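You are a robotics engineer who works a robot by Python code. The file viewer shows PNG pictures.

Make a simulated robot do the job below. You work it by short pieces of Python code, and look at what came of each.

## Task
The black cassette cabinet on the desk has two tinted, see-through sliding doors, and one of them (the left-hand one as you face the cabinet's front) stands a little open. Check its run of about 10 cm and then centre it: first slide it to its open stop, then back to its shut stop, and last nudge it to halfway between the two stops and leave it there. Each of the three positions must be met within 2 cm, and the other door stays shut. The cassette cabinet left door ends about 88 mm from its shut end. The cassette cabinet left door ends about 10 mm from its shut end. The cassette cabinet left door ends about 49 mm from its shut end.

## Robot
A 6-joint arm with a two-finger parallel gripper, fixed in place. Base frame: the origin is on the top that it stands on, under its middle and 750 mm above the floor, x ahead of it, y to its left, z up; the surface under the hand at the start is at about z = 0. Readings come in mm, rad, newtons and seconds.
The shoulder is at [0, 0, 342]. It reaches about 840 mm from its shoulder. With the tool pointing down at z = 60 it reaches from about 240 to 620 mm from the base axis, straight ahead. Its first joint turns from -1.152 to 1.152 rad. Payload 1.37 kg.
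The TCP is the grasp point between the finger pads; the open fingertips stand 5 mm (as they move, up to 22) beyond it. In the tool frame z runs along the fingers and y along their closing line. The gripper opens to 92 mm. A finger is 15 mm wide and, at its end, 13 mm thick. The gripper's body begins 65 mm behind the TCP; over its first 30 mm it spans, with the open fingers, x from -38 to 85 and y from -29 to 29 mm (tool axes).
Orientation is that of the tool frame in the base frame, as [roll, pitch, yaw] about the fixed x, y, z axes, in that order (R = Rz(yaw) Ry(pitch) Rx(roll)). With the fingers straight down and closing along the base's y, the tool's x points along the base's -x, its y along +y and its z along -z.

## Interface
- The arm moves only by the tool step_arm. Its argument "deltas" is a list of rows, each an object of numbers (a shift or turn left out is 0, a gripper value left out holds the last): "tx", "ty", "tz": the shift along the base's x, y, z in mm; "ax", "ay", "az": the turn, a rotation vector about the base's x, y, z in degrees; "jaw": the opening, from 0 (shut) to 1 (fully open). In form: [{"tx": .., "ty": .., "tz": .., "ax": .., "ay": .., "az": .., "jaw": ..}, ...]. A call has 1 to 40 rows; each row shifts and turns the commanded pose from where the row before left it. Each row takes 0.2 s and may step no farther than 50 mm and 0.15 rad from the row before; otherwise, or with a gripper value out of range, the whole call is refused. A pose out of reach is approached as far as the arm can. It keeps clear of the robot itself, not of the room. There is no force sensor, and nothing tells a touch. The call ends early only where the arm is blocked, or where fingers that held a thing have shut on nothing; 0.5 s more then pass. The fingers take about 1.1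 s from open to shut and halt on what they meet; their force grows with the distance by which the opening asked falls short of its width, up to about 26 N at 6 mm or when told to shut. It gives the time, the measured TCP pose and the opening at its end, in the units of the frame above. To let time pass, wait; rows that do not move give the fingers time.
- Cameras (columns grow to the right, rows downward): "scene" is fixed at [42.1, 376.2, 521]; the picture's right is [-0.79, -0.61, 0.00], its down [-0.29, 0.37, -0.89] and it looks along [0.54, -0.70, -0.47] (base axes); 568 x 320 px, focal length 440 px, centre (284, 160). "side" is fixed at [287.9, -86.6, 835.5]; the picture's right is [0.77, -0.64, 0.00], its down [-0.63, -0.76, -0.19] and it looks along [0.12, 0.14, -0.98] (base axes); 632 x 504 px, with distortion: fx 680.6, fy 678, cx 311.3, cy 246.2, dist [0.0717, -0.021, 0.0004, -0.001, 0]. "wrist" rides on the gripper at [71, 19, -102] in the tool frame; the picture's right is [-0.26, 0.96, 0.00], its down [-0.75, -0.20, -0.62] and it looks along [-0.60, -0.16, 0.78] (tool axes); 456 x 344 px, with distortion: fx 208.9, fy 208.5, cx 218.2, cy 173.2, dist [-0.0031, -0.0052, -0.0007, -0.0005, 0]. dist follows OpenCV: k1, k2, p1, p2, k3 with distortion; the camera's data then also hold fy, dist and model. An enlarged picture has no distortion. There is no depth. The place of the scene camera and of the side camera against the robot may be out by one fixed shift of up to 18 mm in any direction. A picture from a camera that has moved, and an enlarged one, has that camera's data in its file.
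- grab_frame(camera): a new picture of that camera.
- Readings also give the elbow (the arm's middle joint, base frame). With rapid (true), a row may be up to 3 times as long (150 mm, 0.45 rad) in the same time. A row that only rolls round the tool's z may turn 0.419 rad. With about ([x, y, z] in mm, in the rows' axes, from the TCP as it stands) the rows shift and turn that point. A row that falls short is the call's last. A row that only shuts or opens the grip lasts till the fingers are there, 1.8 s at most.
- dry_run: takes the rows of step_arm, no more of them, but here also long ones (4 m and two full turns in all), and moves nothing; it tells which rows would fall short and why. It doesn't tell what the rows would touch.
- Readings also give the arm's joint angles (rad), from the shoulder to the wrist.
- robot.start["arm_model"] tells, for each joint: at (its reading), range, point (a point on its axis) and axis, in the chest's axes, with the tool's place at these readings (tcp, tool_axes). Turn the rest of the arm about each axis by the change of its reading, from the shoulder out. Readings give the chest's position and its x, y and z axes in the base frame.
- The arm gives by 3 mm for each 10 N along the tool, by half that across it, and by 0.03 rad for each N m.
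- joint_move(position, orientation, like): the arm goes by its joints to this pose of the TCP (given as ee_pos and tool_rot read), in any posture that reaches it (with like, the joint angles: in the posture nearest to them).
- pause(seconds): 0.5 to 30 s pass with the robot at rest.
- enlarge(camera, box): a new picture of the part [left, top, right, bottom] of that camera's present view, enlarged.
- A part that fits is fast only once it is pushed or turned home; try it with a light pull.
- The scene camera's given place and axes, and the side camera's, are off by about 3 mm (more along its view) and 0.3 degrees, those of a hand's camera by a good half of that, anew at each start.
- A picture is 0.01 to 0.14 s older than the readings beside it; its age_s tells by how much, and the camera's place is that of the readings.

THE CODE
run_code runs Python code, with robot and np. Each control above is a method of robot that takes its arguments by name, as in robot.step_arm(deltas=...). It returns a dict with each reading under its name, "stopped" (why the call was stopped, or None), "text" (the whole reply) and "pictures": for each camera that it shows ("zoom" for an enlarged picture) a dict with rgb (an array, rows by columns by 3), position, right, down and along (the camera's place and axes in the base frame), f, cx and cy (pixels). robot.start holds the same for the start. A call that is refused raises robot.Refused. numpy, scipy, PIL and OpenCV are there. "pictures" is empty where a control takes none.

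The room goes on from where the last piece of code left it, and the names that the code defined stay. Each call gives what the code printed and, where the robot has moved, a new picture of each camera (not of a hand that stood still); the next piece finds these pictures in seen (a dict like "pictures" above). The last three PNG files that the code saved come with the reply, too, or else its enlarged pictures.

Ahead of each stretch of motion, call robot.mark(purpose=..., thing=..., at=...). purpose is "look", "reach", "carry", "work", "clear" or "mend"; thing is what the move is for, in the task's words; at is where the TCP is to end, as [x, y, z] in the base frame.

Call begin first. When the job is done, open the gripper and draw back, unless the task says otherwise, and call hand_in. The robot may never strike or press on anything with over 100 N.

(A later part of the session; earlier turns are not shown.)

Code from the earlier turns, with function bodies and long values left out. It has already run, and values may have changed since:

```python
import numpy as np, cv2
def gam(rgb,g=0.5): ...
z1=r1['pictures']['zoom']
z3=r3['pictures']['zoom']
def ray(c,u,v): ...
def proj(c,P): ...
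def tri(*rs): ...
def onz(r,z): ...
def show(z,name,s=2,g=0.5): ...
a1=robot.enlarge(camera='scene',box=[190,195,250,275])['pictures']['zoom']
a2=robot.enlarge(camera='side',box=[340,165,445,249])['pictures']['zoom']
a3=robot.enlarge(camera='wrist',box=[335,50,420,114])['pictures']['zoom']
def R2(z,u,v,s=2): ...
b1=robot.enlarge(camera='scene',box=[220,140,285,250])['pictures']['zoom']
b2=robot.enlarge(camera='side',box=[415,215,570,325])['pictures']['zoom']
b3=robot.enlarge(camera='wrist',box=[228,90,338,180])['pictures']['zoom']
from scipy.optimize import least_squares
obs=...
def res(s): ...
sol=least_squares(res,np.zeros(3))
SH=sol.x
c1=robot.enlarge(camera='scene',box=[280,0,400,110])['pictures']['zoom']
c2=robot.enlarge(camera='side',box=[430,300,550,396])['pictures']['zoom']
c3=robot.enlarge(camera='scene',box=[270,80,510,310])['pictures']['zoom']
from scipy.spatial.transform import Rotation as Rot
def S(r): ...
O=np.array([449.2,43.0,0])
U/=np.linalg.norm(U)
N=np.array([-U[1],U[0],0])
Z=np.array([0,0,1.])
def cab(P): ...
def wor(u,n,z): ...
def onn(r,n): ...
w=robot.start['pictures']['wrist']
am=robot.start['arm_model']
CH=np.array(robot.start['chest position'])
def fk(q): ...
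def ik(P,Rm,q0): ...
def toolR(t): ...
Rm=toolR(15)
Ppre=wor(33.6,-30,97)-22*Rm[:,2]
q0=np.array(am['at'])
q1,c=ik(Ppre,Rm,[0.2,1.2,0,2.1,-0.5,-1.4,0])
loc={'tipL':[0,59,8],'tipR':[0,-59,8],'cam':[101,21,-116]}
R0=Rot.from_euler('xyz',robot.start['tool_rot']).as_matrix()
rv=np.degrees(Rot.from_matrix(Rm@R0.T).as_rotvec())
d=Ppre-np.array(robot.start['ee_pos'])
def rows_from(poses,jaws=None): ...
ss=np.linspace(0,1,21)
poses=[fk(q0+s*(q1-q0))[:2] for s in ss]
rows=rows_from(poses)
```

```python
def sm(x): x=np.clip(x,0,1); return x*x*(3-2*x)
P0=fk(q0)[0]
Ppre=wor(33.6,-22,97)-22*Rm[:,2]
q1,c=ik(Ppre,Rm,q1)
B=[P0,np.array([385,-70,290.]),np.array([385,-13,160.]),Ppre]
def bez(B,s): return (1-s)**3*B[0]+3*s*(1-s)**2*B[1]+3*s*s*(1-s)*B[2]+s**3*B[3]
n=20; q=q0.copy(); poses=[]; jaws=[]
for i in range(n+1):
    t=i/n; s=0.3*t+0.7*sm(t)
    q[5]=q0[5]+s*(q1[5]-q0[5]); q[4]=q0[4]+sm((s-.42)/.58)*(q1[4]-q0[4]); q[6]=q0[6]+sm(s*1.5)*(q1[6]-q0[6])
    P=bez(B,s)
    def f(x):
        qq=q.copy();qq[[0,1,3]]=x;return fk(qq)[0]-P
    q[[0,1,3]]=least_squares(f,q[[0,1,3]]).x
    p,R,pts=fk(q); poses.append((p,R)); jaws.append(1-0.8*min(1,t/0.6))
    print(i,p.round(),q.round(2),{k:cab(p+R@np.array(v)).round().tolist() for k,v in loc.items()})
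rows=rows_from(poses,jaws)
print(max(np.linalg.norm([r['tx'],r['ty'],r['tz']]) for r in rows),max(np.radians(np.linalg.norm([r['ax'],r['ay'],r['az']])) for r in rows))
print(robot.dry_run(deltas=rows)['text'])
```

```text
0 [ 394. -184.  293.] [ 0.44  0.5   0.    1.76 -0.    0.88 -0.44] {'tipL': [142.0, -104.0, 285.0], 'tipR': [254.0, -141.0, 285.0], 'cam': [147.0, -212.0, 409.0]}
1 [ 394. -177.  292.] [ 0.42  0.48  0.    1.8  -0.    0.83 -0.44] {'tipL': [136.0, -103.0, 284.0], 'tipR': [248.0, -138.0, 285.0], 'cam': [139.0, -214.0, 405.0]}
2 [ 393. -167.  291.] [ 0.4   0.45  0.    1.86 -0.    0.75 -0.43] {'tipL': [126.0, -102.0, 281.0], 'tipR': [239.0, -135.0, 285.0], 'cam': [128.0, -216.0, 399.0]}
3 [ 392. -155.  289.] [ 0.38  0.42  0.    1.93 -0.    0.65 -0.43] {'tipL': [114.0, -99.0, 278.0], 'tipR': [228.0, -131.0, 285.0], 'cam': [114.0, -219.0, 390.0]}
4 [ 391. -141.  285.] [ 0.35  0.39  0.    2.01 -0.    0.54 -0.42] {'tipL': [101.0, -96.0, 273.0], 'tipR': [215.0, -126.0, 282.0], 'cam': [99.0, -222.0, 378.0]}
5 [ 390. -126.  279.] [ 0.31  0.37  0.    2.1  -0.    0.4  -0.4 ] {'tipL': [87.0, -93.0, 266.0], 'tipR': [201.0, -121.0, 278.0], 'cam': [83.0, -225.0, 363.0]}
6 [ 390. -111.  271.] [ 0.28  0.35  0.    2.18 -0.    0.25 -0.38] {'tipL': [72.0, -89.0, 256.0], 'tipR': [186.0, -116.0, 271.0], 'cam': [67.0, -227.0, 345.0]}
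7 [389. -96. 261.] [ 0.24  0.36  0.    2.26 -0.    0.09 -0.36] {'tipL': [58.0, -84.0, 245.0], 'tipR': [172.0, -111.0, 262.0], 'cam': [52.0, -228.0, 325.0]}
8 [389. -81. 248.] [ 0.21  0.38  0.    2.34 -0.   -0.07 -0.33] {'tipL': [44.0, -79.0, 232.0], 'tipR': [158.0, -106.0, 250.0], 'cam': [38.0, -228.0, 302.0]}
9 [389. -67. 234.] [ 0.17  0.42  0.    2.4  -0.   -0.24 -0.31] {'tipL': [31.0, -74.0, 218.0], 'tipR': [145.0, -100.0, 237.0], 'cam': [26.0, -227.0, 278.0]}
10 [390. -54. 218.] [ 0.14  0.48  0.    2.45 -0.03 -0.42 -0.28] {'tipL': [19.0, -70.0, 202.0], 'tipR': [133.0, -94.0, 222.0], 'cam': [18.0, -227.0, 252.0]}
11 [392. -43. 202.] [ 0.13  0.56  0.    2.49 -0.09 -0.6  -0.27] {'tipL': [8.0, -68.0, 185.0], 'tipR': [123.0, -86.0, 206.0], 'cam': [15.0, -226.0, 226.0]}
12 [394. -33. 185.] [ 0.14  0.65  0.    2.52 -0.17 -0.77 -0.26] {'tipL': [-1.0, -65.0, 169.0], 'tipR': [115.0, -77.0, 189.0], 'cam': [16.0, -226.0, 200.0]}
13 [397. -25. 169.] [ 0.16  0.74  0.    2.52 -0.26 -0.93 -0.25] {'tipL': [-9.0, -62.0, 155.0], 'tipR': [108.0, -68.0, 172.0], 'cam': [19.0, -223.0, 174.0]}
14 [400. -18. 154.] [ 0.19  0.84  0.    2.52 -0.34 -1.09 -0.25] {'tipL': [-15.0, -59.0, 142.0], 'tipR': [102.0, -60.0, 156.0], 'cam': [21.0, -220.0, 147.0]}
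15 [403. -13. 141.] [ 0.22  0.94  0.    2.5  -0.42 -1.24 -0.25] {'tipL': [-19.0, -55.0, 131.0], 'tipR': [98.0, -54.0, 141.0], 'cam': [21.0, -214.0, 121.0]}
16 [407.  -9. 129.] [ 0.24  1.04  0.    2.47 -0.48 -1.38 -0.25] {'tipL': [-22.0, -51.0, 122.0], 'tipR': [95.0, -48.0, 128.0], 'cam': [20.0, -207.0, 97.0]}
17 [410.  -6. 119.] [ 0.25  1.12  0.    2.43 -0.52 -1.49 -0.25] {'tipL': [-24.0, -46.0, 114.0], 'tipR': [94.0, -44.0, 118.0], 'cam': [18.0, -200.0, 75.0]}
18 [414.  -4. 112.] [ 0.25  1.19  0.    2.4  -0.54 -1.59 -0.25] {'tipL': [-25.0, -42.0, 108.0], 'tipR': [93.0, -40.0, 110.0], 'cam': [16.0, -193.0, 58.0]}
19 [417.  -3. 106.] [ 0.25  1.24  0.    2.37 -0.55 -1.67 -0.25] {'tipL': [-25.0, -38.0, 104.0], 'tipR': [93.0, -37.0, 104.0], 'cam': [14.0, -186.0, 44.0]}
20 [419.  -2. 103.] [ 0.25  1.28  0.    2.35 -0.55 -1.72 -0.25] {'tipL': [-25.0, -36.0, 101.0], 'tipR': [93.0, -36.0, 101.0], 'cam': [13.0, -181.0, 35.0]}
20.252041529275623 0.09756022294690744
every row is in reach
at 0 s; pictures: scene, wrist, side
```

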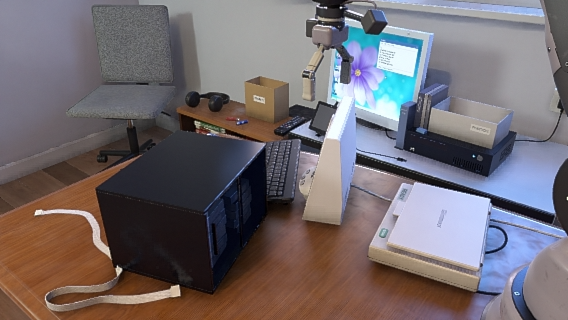

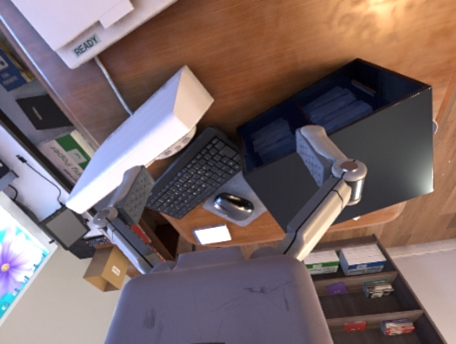

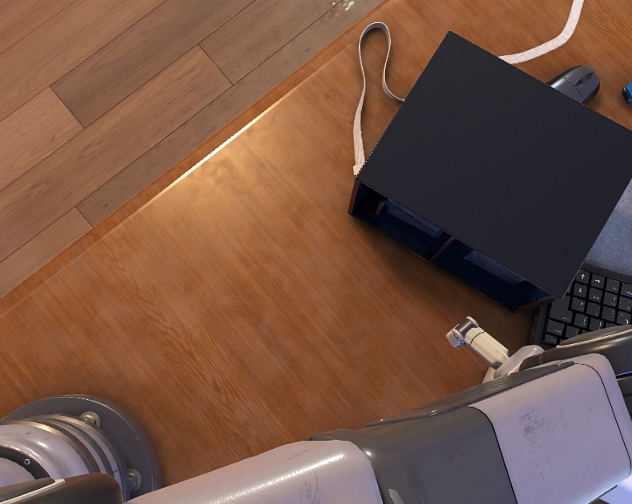

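```python
B=[P0,np.array([400,-70,290.]),np.array([402,-10,160.]),Ppre]
n=18; q=q0.copy(); poses=[]; jaws=[]; qs=[]
for i in range(n+1):
    t=i/n; s=0.3*t+0.7*sm(t)
    q[5]=q0[5]+s*(q1[5]-q0[5]); q[4]=q0[4]+sm((s-.42)/.58)*(q1[4]-q0[4]); q[6]=q0[6]+sm(s*1.5)*(q1[6]-q0[6])
    P=bez(B,s)
    def f(x):
        qq=q.copy();qq[[0,1,3]]=x;return fk(qq)[0]-P
    q[[0,1,3]]=least_squares(f,q[[0,1,3]]).x
    p,R,pts=fk(q); poses.append((p,R)); jaws.append(1-0.8*min(1,t/0.6)); qs.append(q.copy())
rows=rows_from(poses,jaws)
print(np.array(qs)[:,5].round(2),np.array(qs)[:,3].max())
dr=robot.dry_run(deltas=rows)['text']; print(dr)
if 'every row is in reach' in dr:
    robot.mark(purpose='reach',thing='handle of the cassette cabinet left door',at=[float(v) for v in Ppre])
    r=robot.step_arm(deltas=rows); print(r['text']); CMD=Ppre.copy()
    print(cab(r['ee_pos']),cab(Ppre),np.degrees(Rot.from_matrix(Rot.from_euler('xyz',r['tool_rot']).as_matrix()@Rm.T).as_rotvec()))
```

```text
[ 0.88  0.82  0.73  0.62  0.48  0.32  0.15 -0.03 -0.23 -0.42 -0.61 -0.81
 -0.99 -1.16 -1.32 -1.46 -1.57 -1.66 -1.72] 2.4942265850162073
every row is in reach
clock: 4.0
ee_pos: [417.3, -2.4, 101.6]
tool_rot: [-3.133, 1.306, -2.816]
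finger_gap: 17.9
joint angles: [0.25, 1.278, 0.0, 2.351, -0.55, -1.721, -0.258]
elbow: [340.3, -86.4, 417.4]
joints allow a turn about the tool's z of: [3.142, -2.618]
chest position: [-0.1, 0.2, 342.2]
chest axes: [[1.0, 0.0, 0.0], [0.0, 1.0, 0.0], [0.0, 0.0, 1.0]]
[ 33.2 -44.4 101.6] [ 33.6 -43.3 102.7] [-0.17574822  0.12253782  0.0683939 ]
at 4 s; pictures: scene, wrist, side
```

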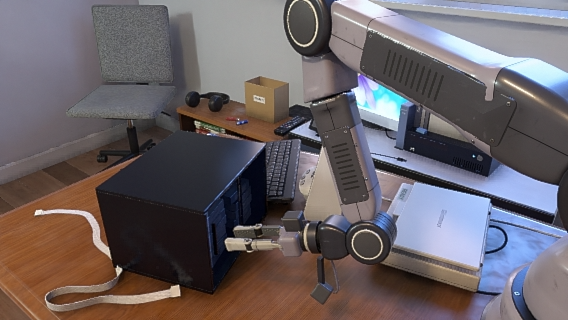

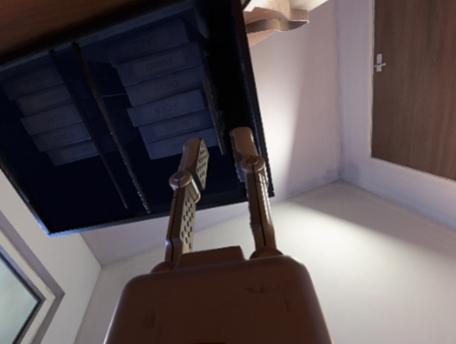

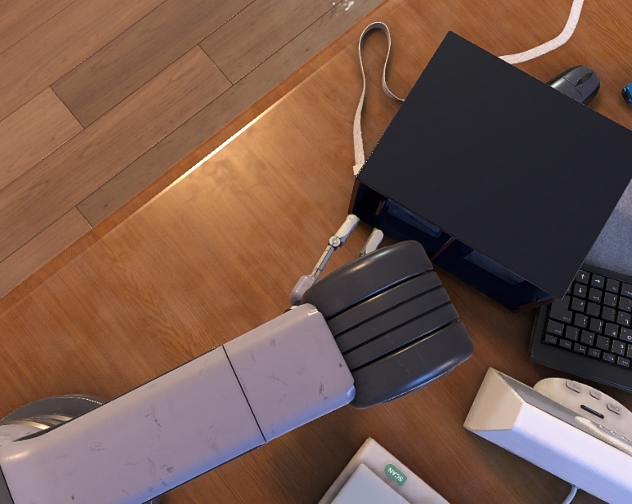

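```python
a1=robot.enlarge(camera='scene',box=[185,205,280,265])['pictures']['zoom']
a2=robot.enlarge(camera='side',box=[325,175,430,259])['pictures']['zoom']
a3=robot.enlarge(camera='wrist',box=[150,50,310,190])['pictures']['zoom']
for i,z in enumerate([a1,a2,a3]): show(z,f'z{i}.png')
def pose(r): return np.array(r['ee_pos']),Rot.from_euler('xyz',r['tool_rot']).as_matrix()
def P2(c,P,sh=True): return ((proj(c,np.array(P)-(SH if sh else 0))+.5)*2-.5).round()
p,R=pose(r)
for y in (9,-9):
    for x in (-7.5,7.5):
        P=p+R@np.array([x,y,22]); print(y,x,cab(P),P2(a1,P),P2(a2,P),P2(a3,P,False))
for c in [(31.7,4.9,110.8),(35.5,4.9,110.8),(31.7,10.3,110.8),(31.7,4.9,50.6),(35.5,4.9,50.6),(5,0,100),(0,0,100)]:
    P=wor(*c);print(c,P2(a1,P),P2(a2,P),P2(a3,P,False))
```

```text
9 -7.5 [ 24.2 -21.2 103.1] [515. 322.] [441. 525.] [477. 493.]
9 7.5 [ 24.2 -25.2  88.6] [546. 409.] [408. 596.] [452. 399.]
-9 -7.5 [ 42.2 -21.2 103.1] [570. 249.] [610. 628.] [354. 521.]
-9 7.5 [ 42.2 -25.2  88.6] [600. 335.] [574. 696.] [322. 431.]
(31.7, 4.9, 110.8) [370. 210.] [668. 310.] [443. 499.]
(35.5, 4.9, 110.8) [383. 195.] [704. 332.] [421. 504.]
(31.7, 10.3, 110.8) [337. 202.] [699. 261.] [444. 490.]
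(31.7, 4.9, 50.6) [400. 539.] [606. 465.] [346. 114.]
(35.5, 4.9, 50.6) [412. 523.] [640. 485.] [321. 121.]
(5, 0, 100) [317. 387.] [380. 234.] [593. 406.]
(0, 0, 100) [300. 409.] [334. 206.] [625. 398.]
at 4 s; pictures: z0.png, z1.png, z2.png
```

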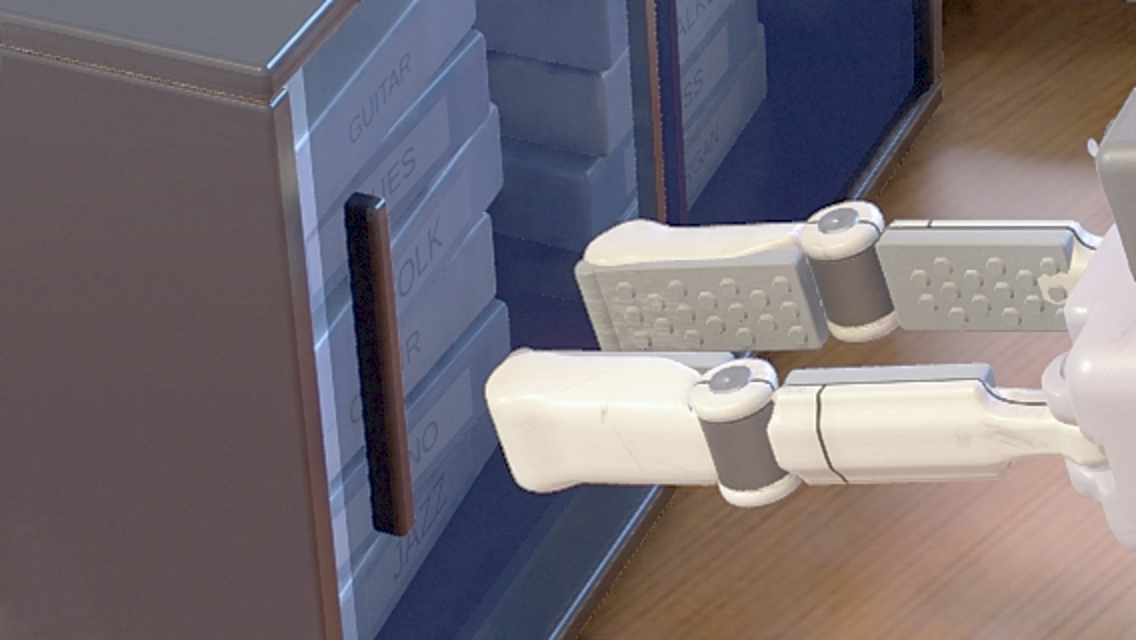

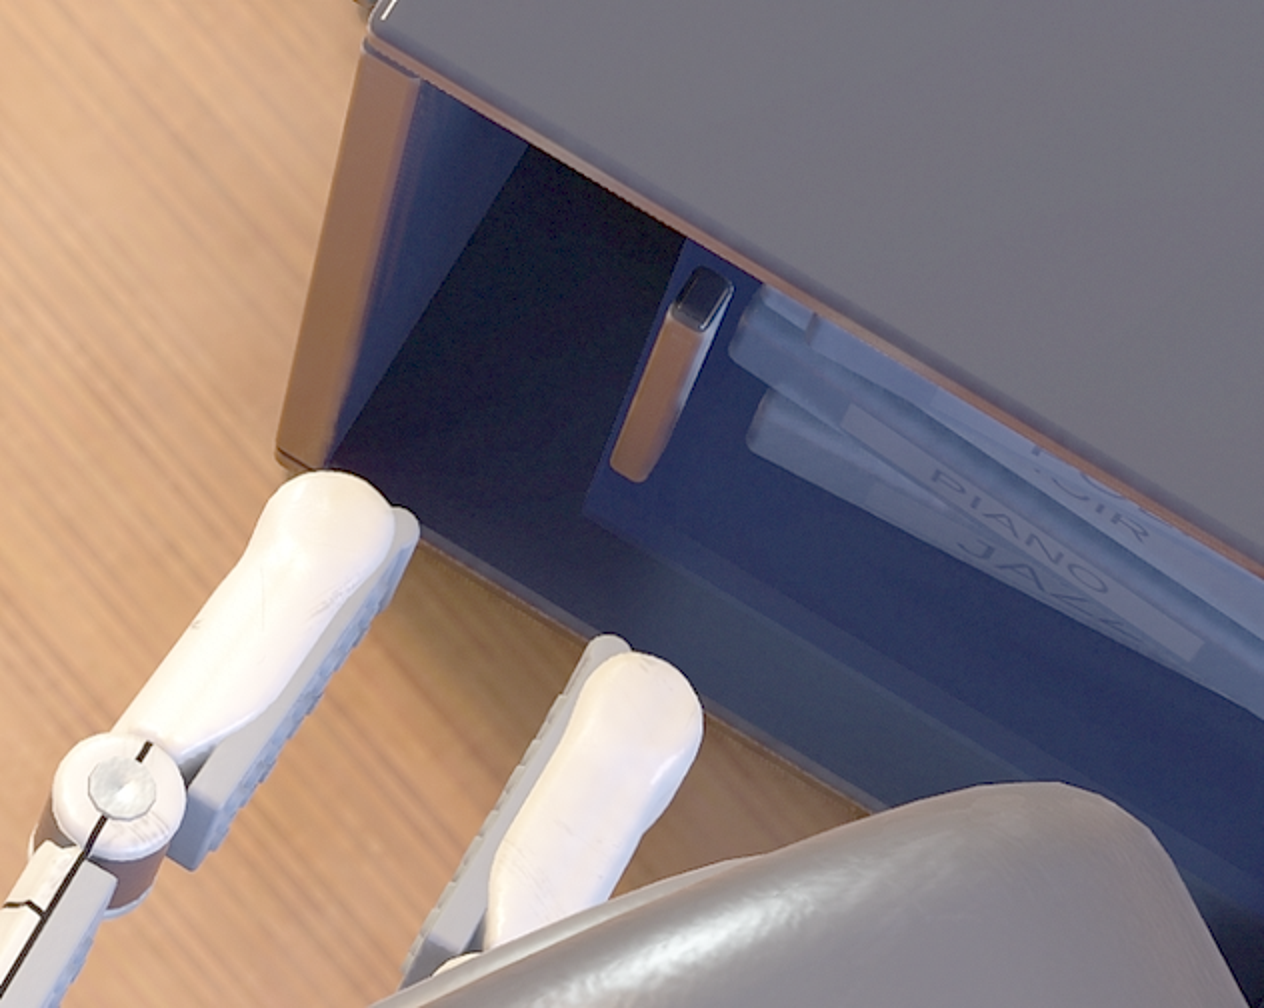

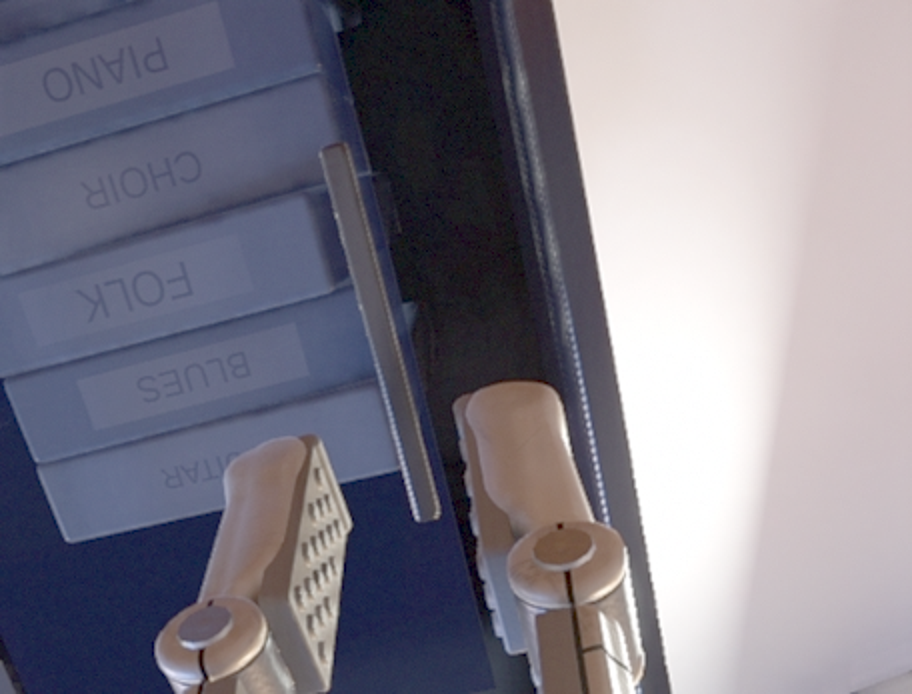

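```python
for nm,pa,pb in [('Rpad top',(576,261),(598,632)),('Lpad top',(521,345),(420,513)),('Lknuckle',(730,378),(122,787)),('h top front',(377,202),(688,320)),('h top back',(350,199),(716,274))]:
    P,e=tri(S(R2(a1,*pa)),S(R2(a2,*pb))); print(nm,cab(P),e,(R.T@(P-p)).round(1))
print('left finger outer',cab(onz(S(R2(a2,262,510)),99)),'tip',cab(onz(S(R2(a2,365,480)),99)),'pad tip',cab(onz(S(R2(a2,410,509)),99)))
print('right finger outer',cab(onz(S(R2(a2,697,750)),99)),'tip',cab(onz(S(R2(a2,670,663)),99)),'pad tip',cab(onz(S(R2(a2,620,636)),99)))
print('wrist: handle',[cab(onn(R2(a3,*pp),4.9)) for pp in [(320,150),(346,143),(418,521),(441,517)]],'wall',[cab(onn(R2(a3,*pp),0)) for pp in [(587,410),(617,400)]])
```

```text
Rpad top [ 41.5 -22.1 101.8] [0.3, 0.3] [-6.  -8.3 21.5]
Lpad top [ 22.2 -21.9 100.9] [1.1, 1.1] [-5.3 11.  22. ]
Lknuckle [ 13.1 -59.2 111.5] [0.4, 0.4] [ -5.7  20.1 -16.9]
h top front [ 33.7   5.  110.9] [0.1, 0.1] [-21.9  -0.6  45.2]
h top back [ 33.7   9.8 110.3] [0.4, 0.4] [-22.6  -0.6  50.1]
left finger outer [  9.3 -27.8  99. ] tip [ 15.9 -20.3  99. ] pad tip [ 20.8 -20.5  99. ]
right finger outer [ 54.6 -25.8  99. ] tip [ 48.3 -20.2  99. ] pad tip [ 43.2 -20.4  99. ]
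wrist: handle [array([36.8,  4.9, 54.3]), array([32.8,  4.9, 54.3]), array([ 36.7,   4.9, 113.6]), array([ 32.7,   4.9, 113.8])] wall [array([  6. ,   0. , 100.4]), array([ 1.3, -0. , 99.9])]
at 4 s; pictures: none, as the robot has not moved
```

```python
def move(du=0,dn=0,dz=0,n=5,jaw=None):
    global CMD
    d=du*U+dn*N+dz*Z
    t=np.linspace(0,1,n+1); s=0.3*t+0.7*sm(t)
    rows=[dict(tx=float(d[0]*k),ty=float(d[1]*k),tz=float(d[2]*k)) for k in np.diff(s)]
    if jaw is not None:
        for w in rows: w['jaw']=jaw
    r=robot.step_arm(deltas=rows); CMD=CMD+d
    print(r['stopped'],'gap',r['finger_gap'],'tcp',cab(r['ee_pos']),'cmd',cab(CMD),'rot err',np.degrees(Rot.from_matrix(pose(r)[1]@Rm.T).as_rotvec()).round(2))
    return r
def at(du=0,dn=0,dz=0): return [float(v) for v in CMD+du*U+dn*N+dz*Z]
def look(sb=[185,195,280,255],db=[335,175,440,259],wb=[150,70,310,190]):
    global a1,a2,a3
    a1=robot.enlarge(camera='scene',box=sb)['pictures']['zoom']
    a2=robot.enlarge(camera='side',box=db)['pictures']['zoom']
    a3=robot.enlarge(camera='wrist',box=wb)['pictures']['zoom']
    for i,z in enumerate([a1,a2,a3]): show(z,f'z{i}.png')
robot.mark(purpose='reach',thing='handle of the cassette cabinet left door',at=at(1.5,29.5,1))
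r=move(1.5,29.5,1,n=5)
look()
```

```text
None gap 17.9 tcp [ 35.8 -12.9 102.9] cmd [ 35.1 -13.8 103.7] rot err [ 0.09 -0.09  0.06]
at 5 s; pictures: scene, wrist, side, z0.png, z1.png, z2.png
```

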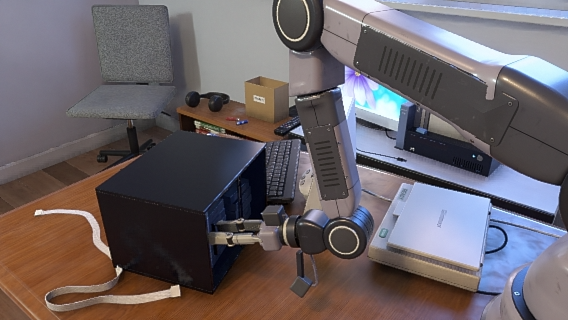

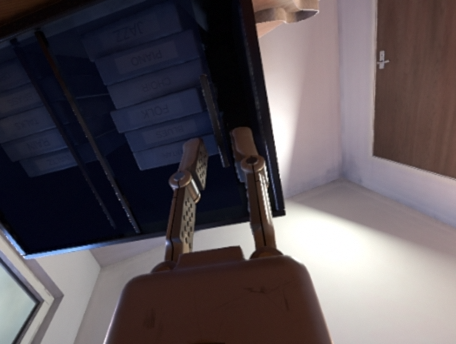

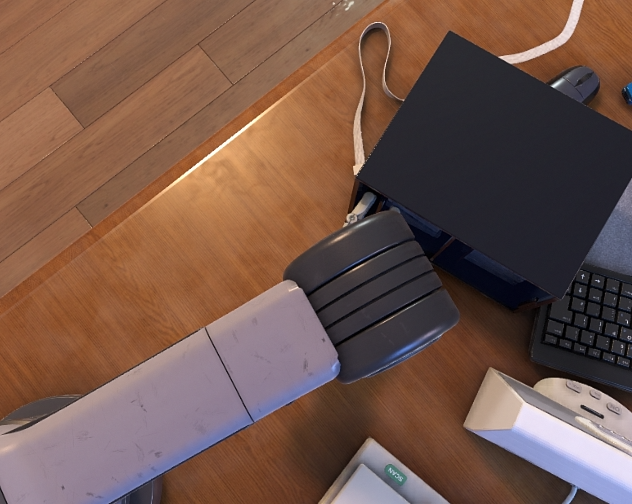

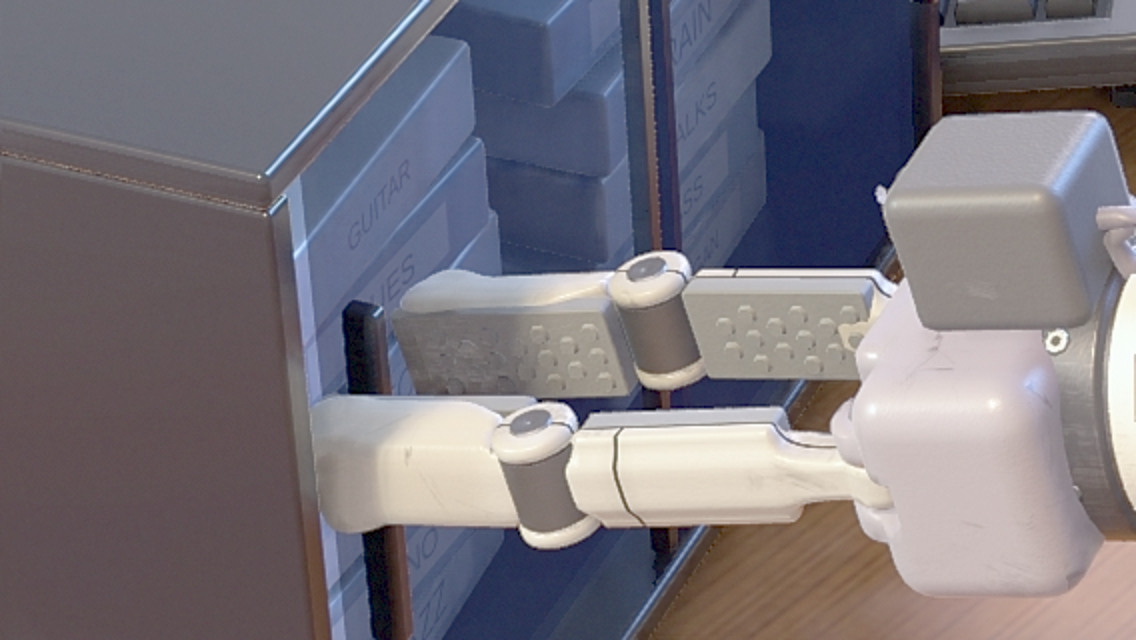

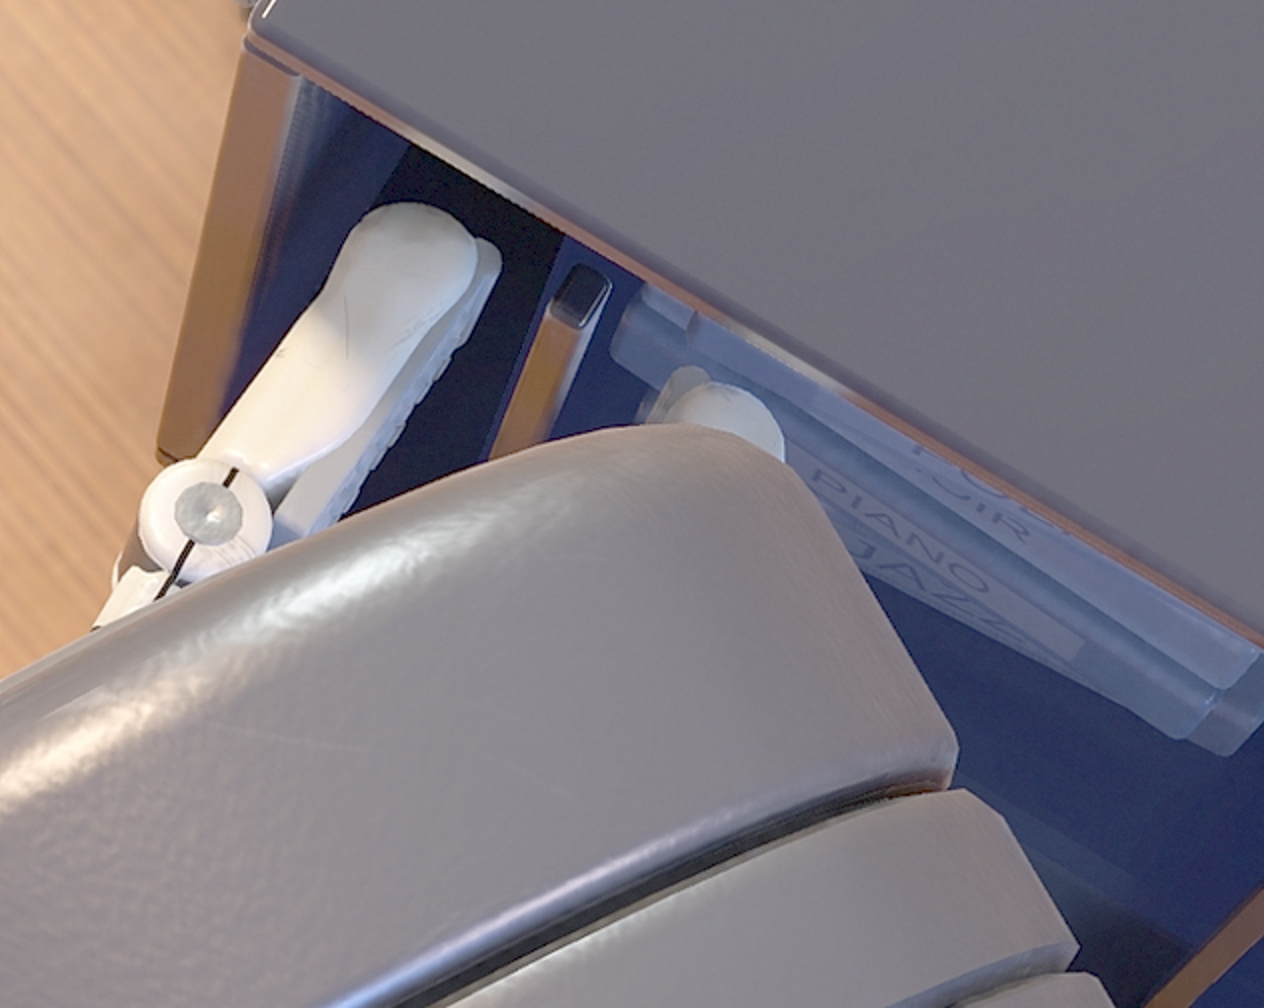

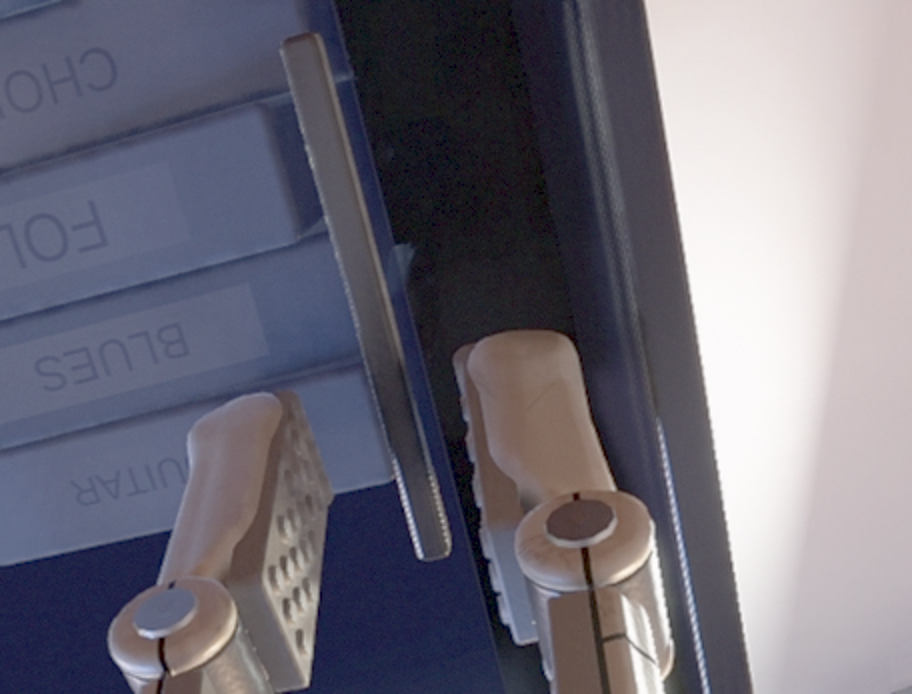

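```python
p,R=pose(r)
for nm,pa,pb in [('Rpad top',(393,309),(680,365)),('Lknuckle',(531,422),(208,513)),('h top front',(376,309),(567,316))]:
    P,e=tri(S(R2(a1,*pa)),S(R2(a2,*pb))); print(nm,cab(P),e,(R.T@(P-p)).round(1))
robot.mark(purpose='reach',thing='handle of the cassette cabinet left door',at=at())
r=robot.step_arm(deltas=[dict(jaw=0.0)]); print(r['text'],cab(r['ee_pos']))
look()
```

```text
Rpad top [ 44.2   8.8 102.8] [0.3, 0.3] [-5.5 -8.5 20.9]
Lknuckle [ 15.6 -28.2 112.3] [0.3, 0.3] [ -5.1  20.2 -17.3]
h top front [ 33.4   5.1 111. ] [0.2, 0.2] [-12.4   2.3  15.2]
clock: 6.4
ee_pos: [448.1, 4.8, 103.0]
tool_rot: [3.138, 1.311, -2.828]
finger_gap: 3.9
joint angles: [0.197, 1.25, 0.0, 2.267, -0.496, -1.642, -0.182]
elbow: [341.7, -69.5, 428.0]
joints allow a turn about the tool's z of: [3.142, -2.793]
chest position: [-0.1, 0.2, 342.2]
chest axes: [[1.0, 0.0, 0.0], [0.0, 1.0, 0.0], [0.0, 0.0, 1.0]] [ 36.  -12.9 103. ]
at 6 s; pictures: scene, wrist, side, z0.png, z1.png, z2.png
```

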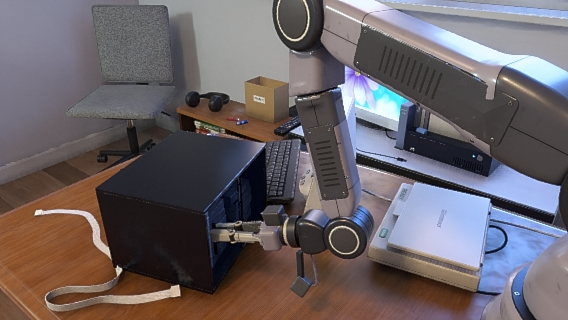

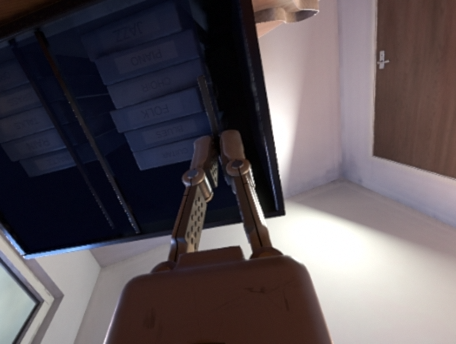

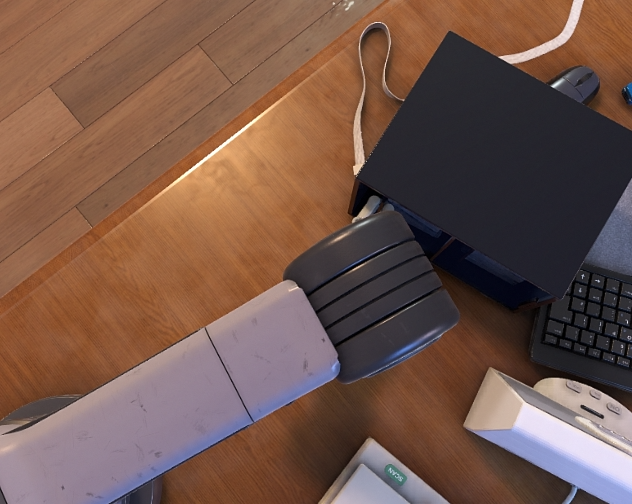

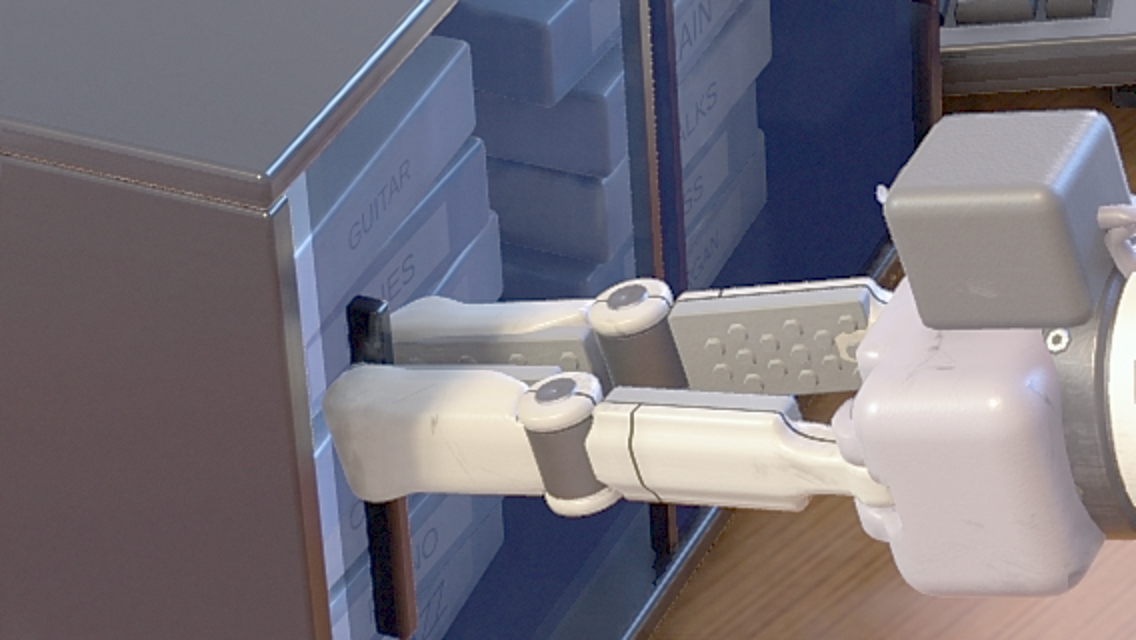

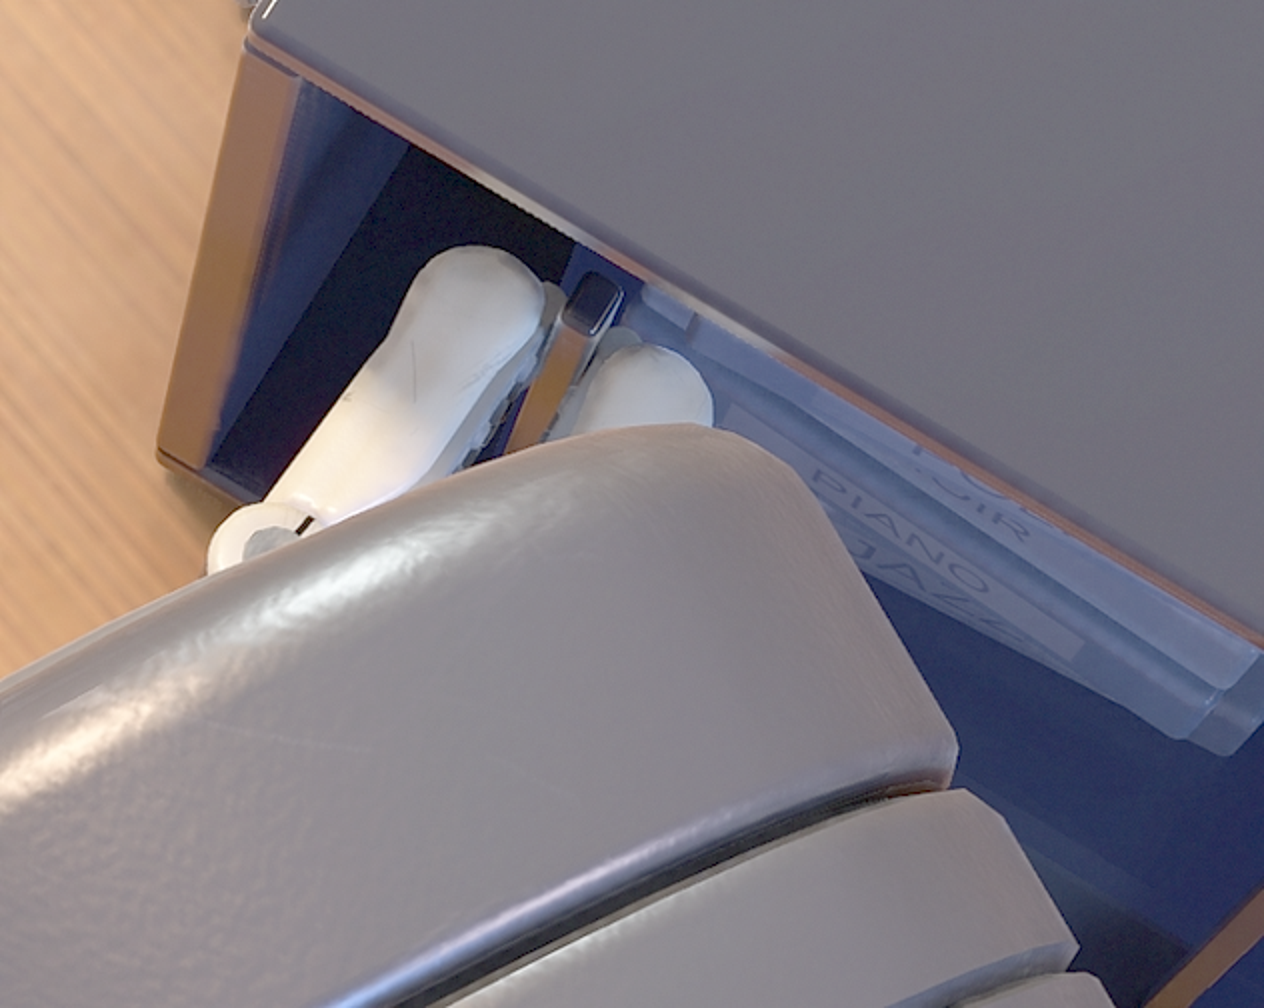

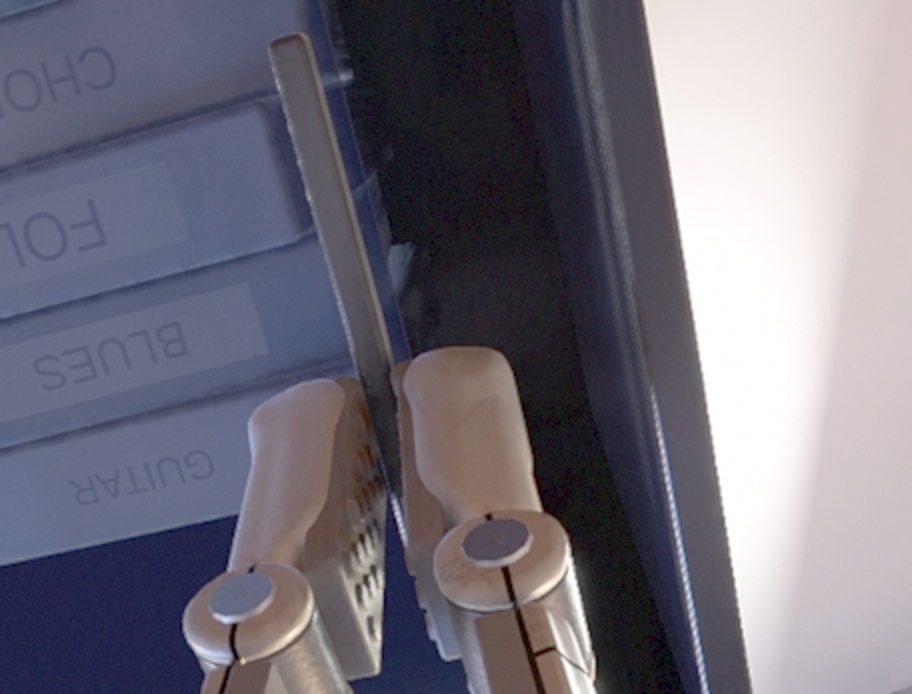

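```python
print('handle',cab(onz(S(R2(a2,580,324)),110.9)),'R finger outer',cab(onz(S(R2(a2,712,420)),101)),'L outer',cab(onz(S(R2(a2,417,275)),101)))
robot.mark(purpose='work',thing='cassette cabinet left door, slide to its open stop',at=at(63.5))
r=move(63.5,n=10)
look(sb=[195,165,290,245],db=[345,170,505,298],wb=[120,60,400,230])
```

```text
handle [ 34.8   5.3 110.9] R finger outer [ 49.2   6.6 101. ] L outer [ 19.2   4.  101. ]
None gap 3.9 tcp [ 99.9 -13.2 104. ] cmd [ 98.6 -13.8 103.7] rot err [ 0.12 -0.2   0.06]
at 9 s; pictures: scene, wrist, side, z0.png, z1.png, z2.png
```

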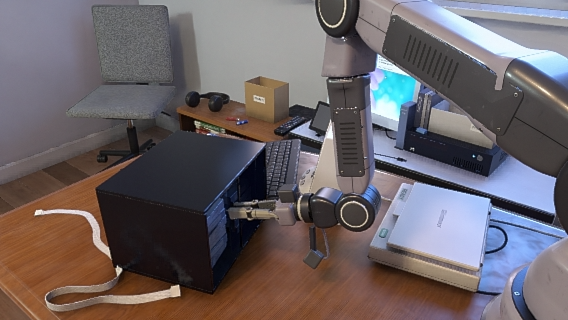

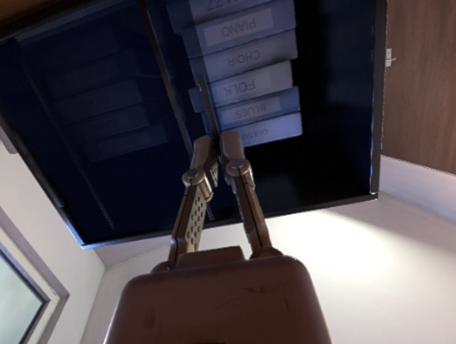

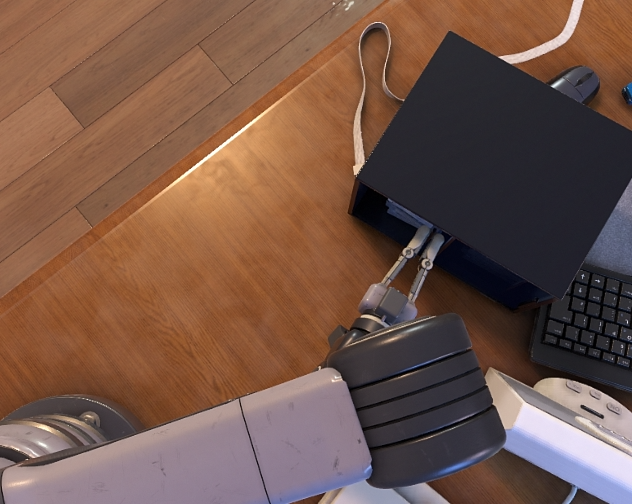

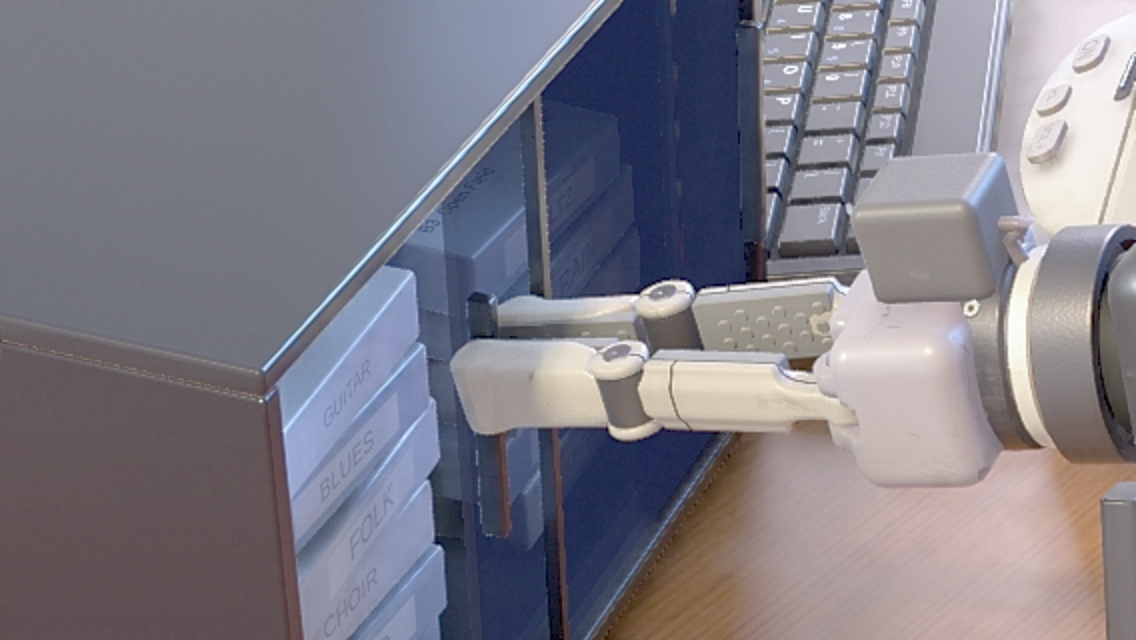

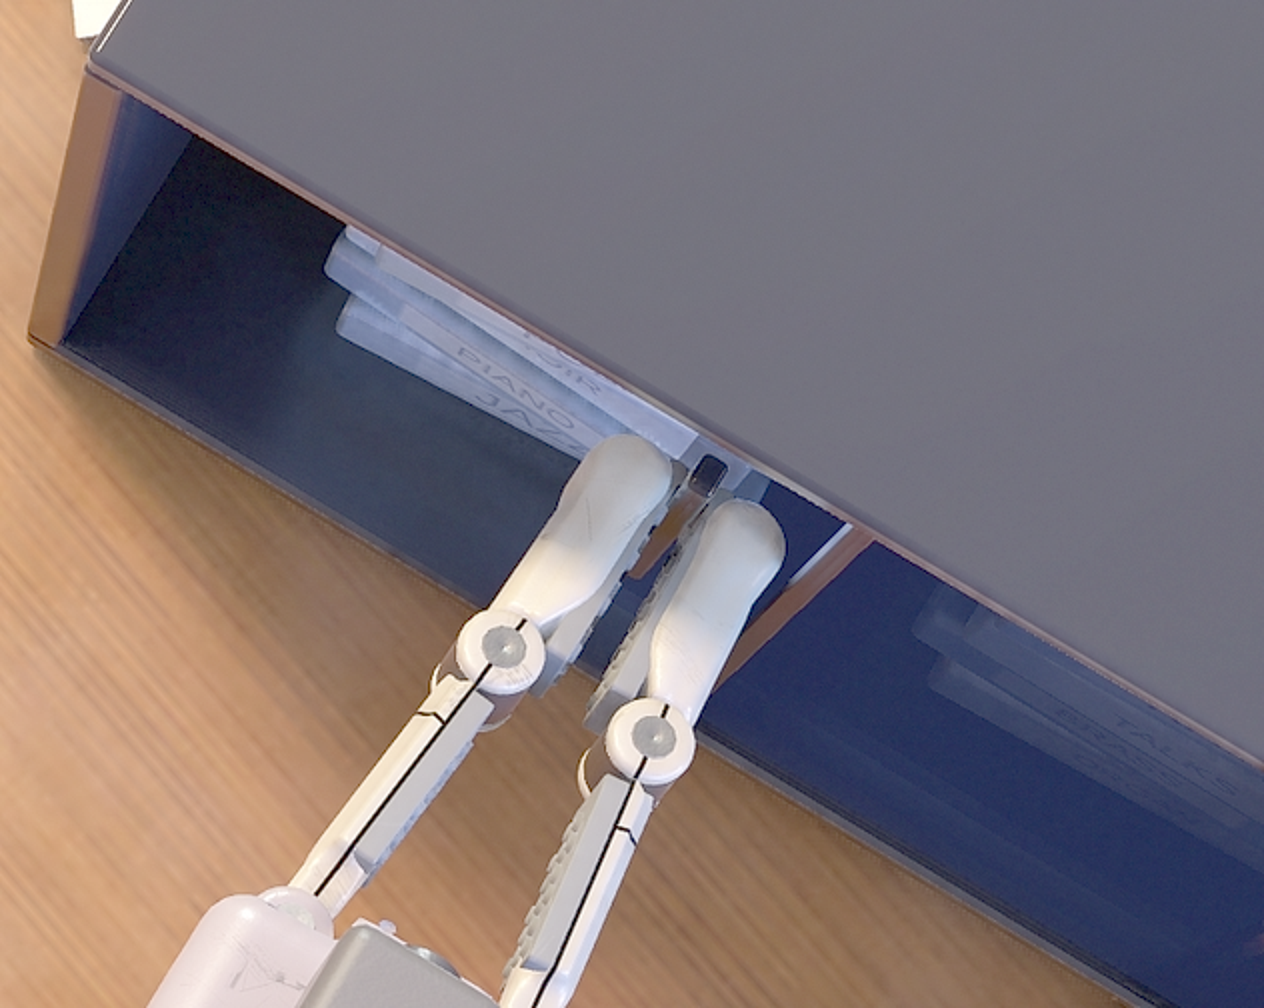

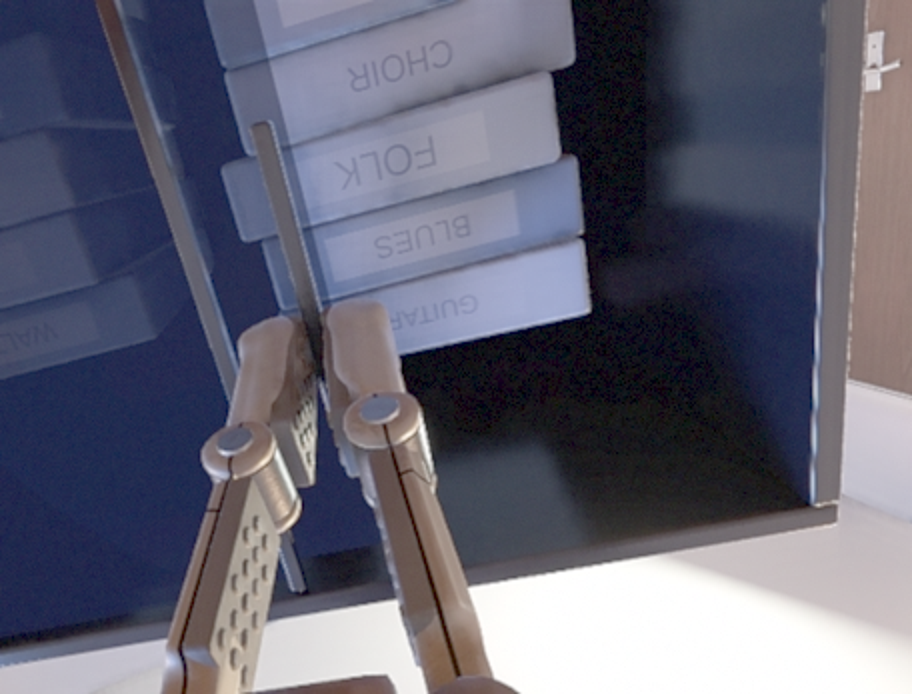

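```python
print('handle',cab(onz(S(R2(a2,707,476)),110.9)),'door edge',cab(onn(S(R2(a2,699,436)),11.5)),'wall in',cab(onn(S(R2(a2,122,90)),0)),'corner',cab(onz(S(R2(a2,87,60)),157.5)))
print('R finger outer',cab(onz(S(R2(a2,782,562)),100)),'strip',cab(onn(S(R2(a2,855,529)),2.5)))
print('wrist: handle',cab(onn(R2(a3,262,124),4.9)),'edge',cab(onn(R2(a3,289,120),11.5)),'wall',cab(onn(R2(a3,820,400),0)),cab(onn(R2(a3,846,400),0)))
```

```text
handle [ 97.4   7.4 110.9] door edge [ 93.6  11.5 111.3] wall in [  5.    0.  151.5] corner [ -0.4  -0.7 157.5]
R finger outer [112.8   5.4 100. ] strip [115.9   2.5 143.1]
wrist: handle [99.   4.9 52.8] edge [94.7 11.5 53.1] wall [  6.2  -0.  127.9] [  1.5   0.  129. ]
at 9 s; pictures: none, as the robot has not moved
```

```python
robot.mark(purpose='work',thing='cassette cabinet left door, slide back to its shut stop',at=at(-76.8))
r=move(-76.8,n=12)
look(sb=[185,195,280,265],db=[335,165,440,249],wb=[150,60,310,200])
```

```text
None gap 3.9 tcp [ 22.2 -12.6 103.9] cmd [ 21.8 -13.8 103.7] rot err [ 0.14 -0.32  0.11]
at 11 s; pictures: scene, wrist, side, z0.png, z1.png, z2.png
```

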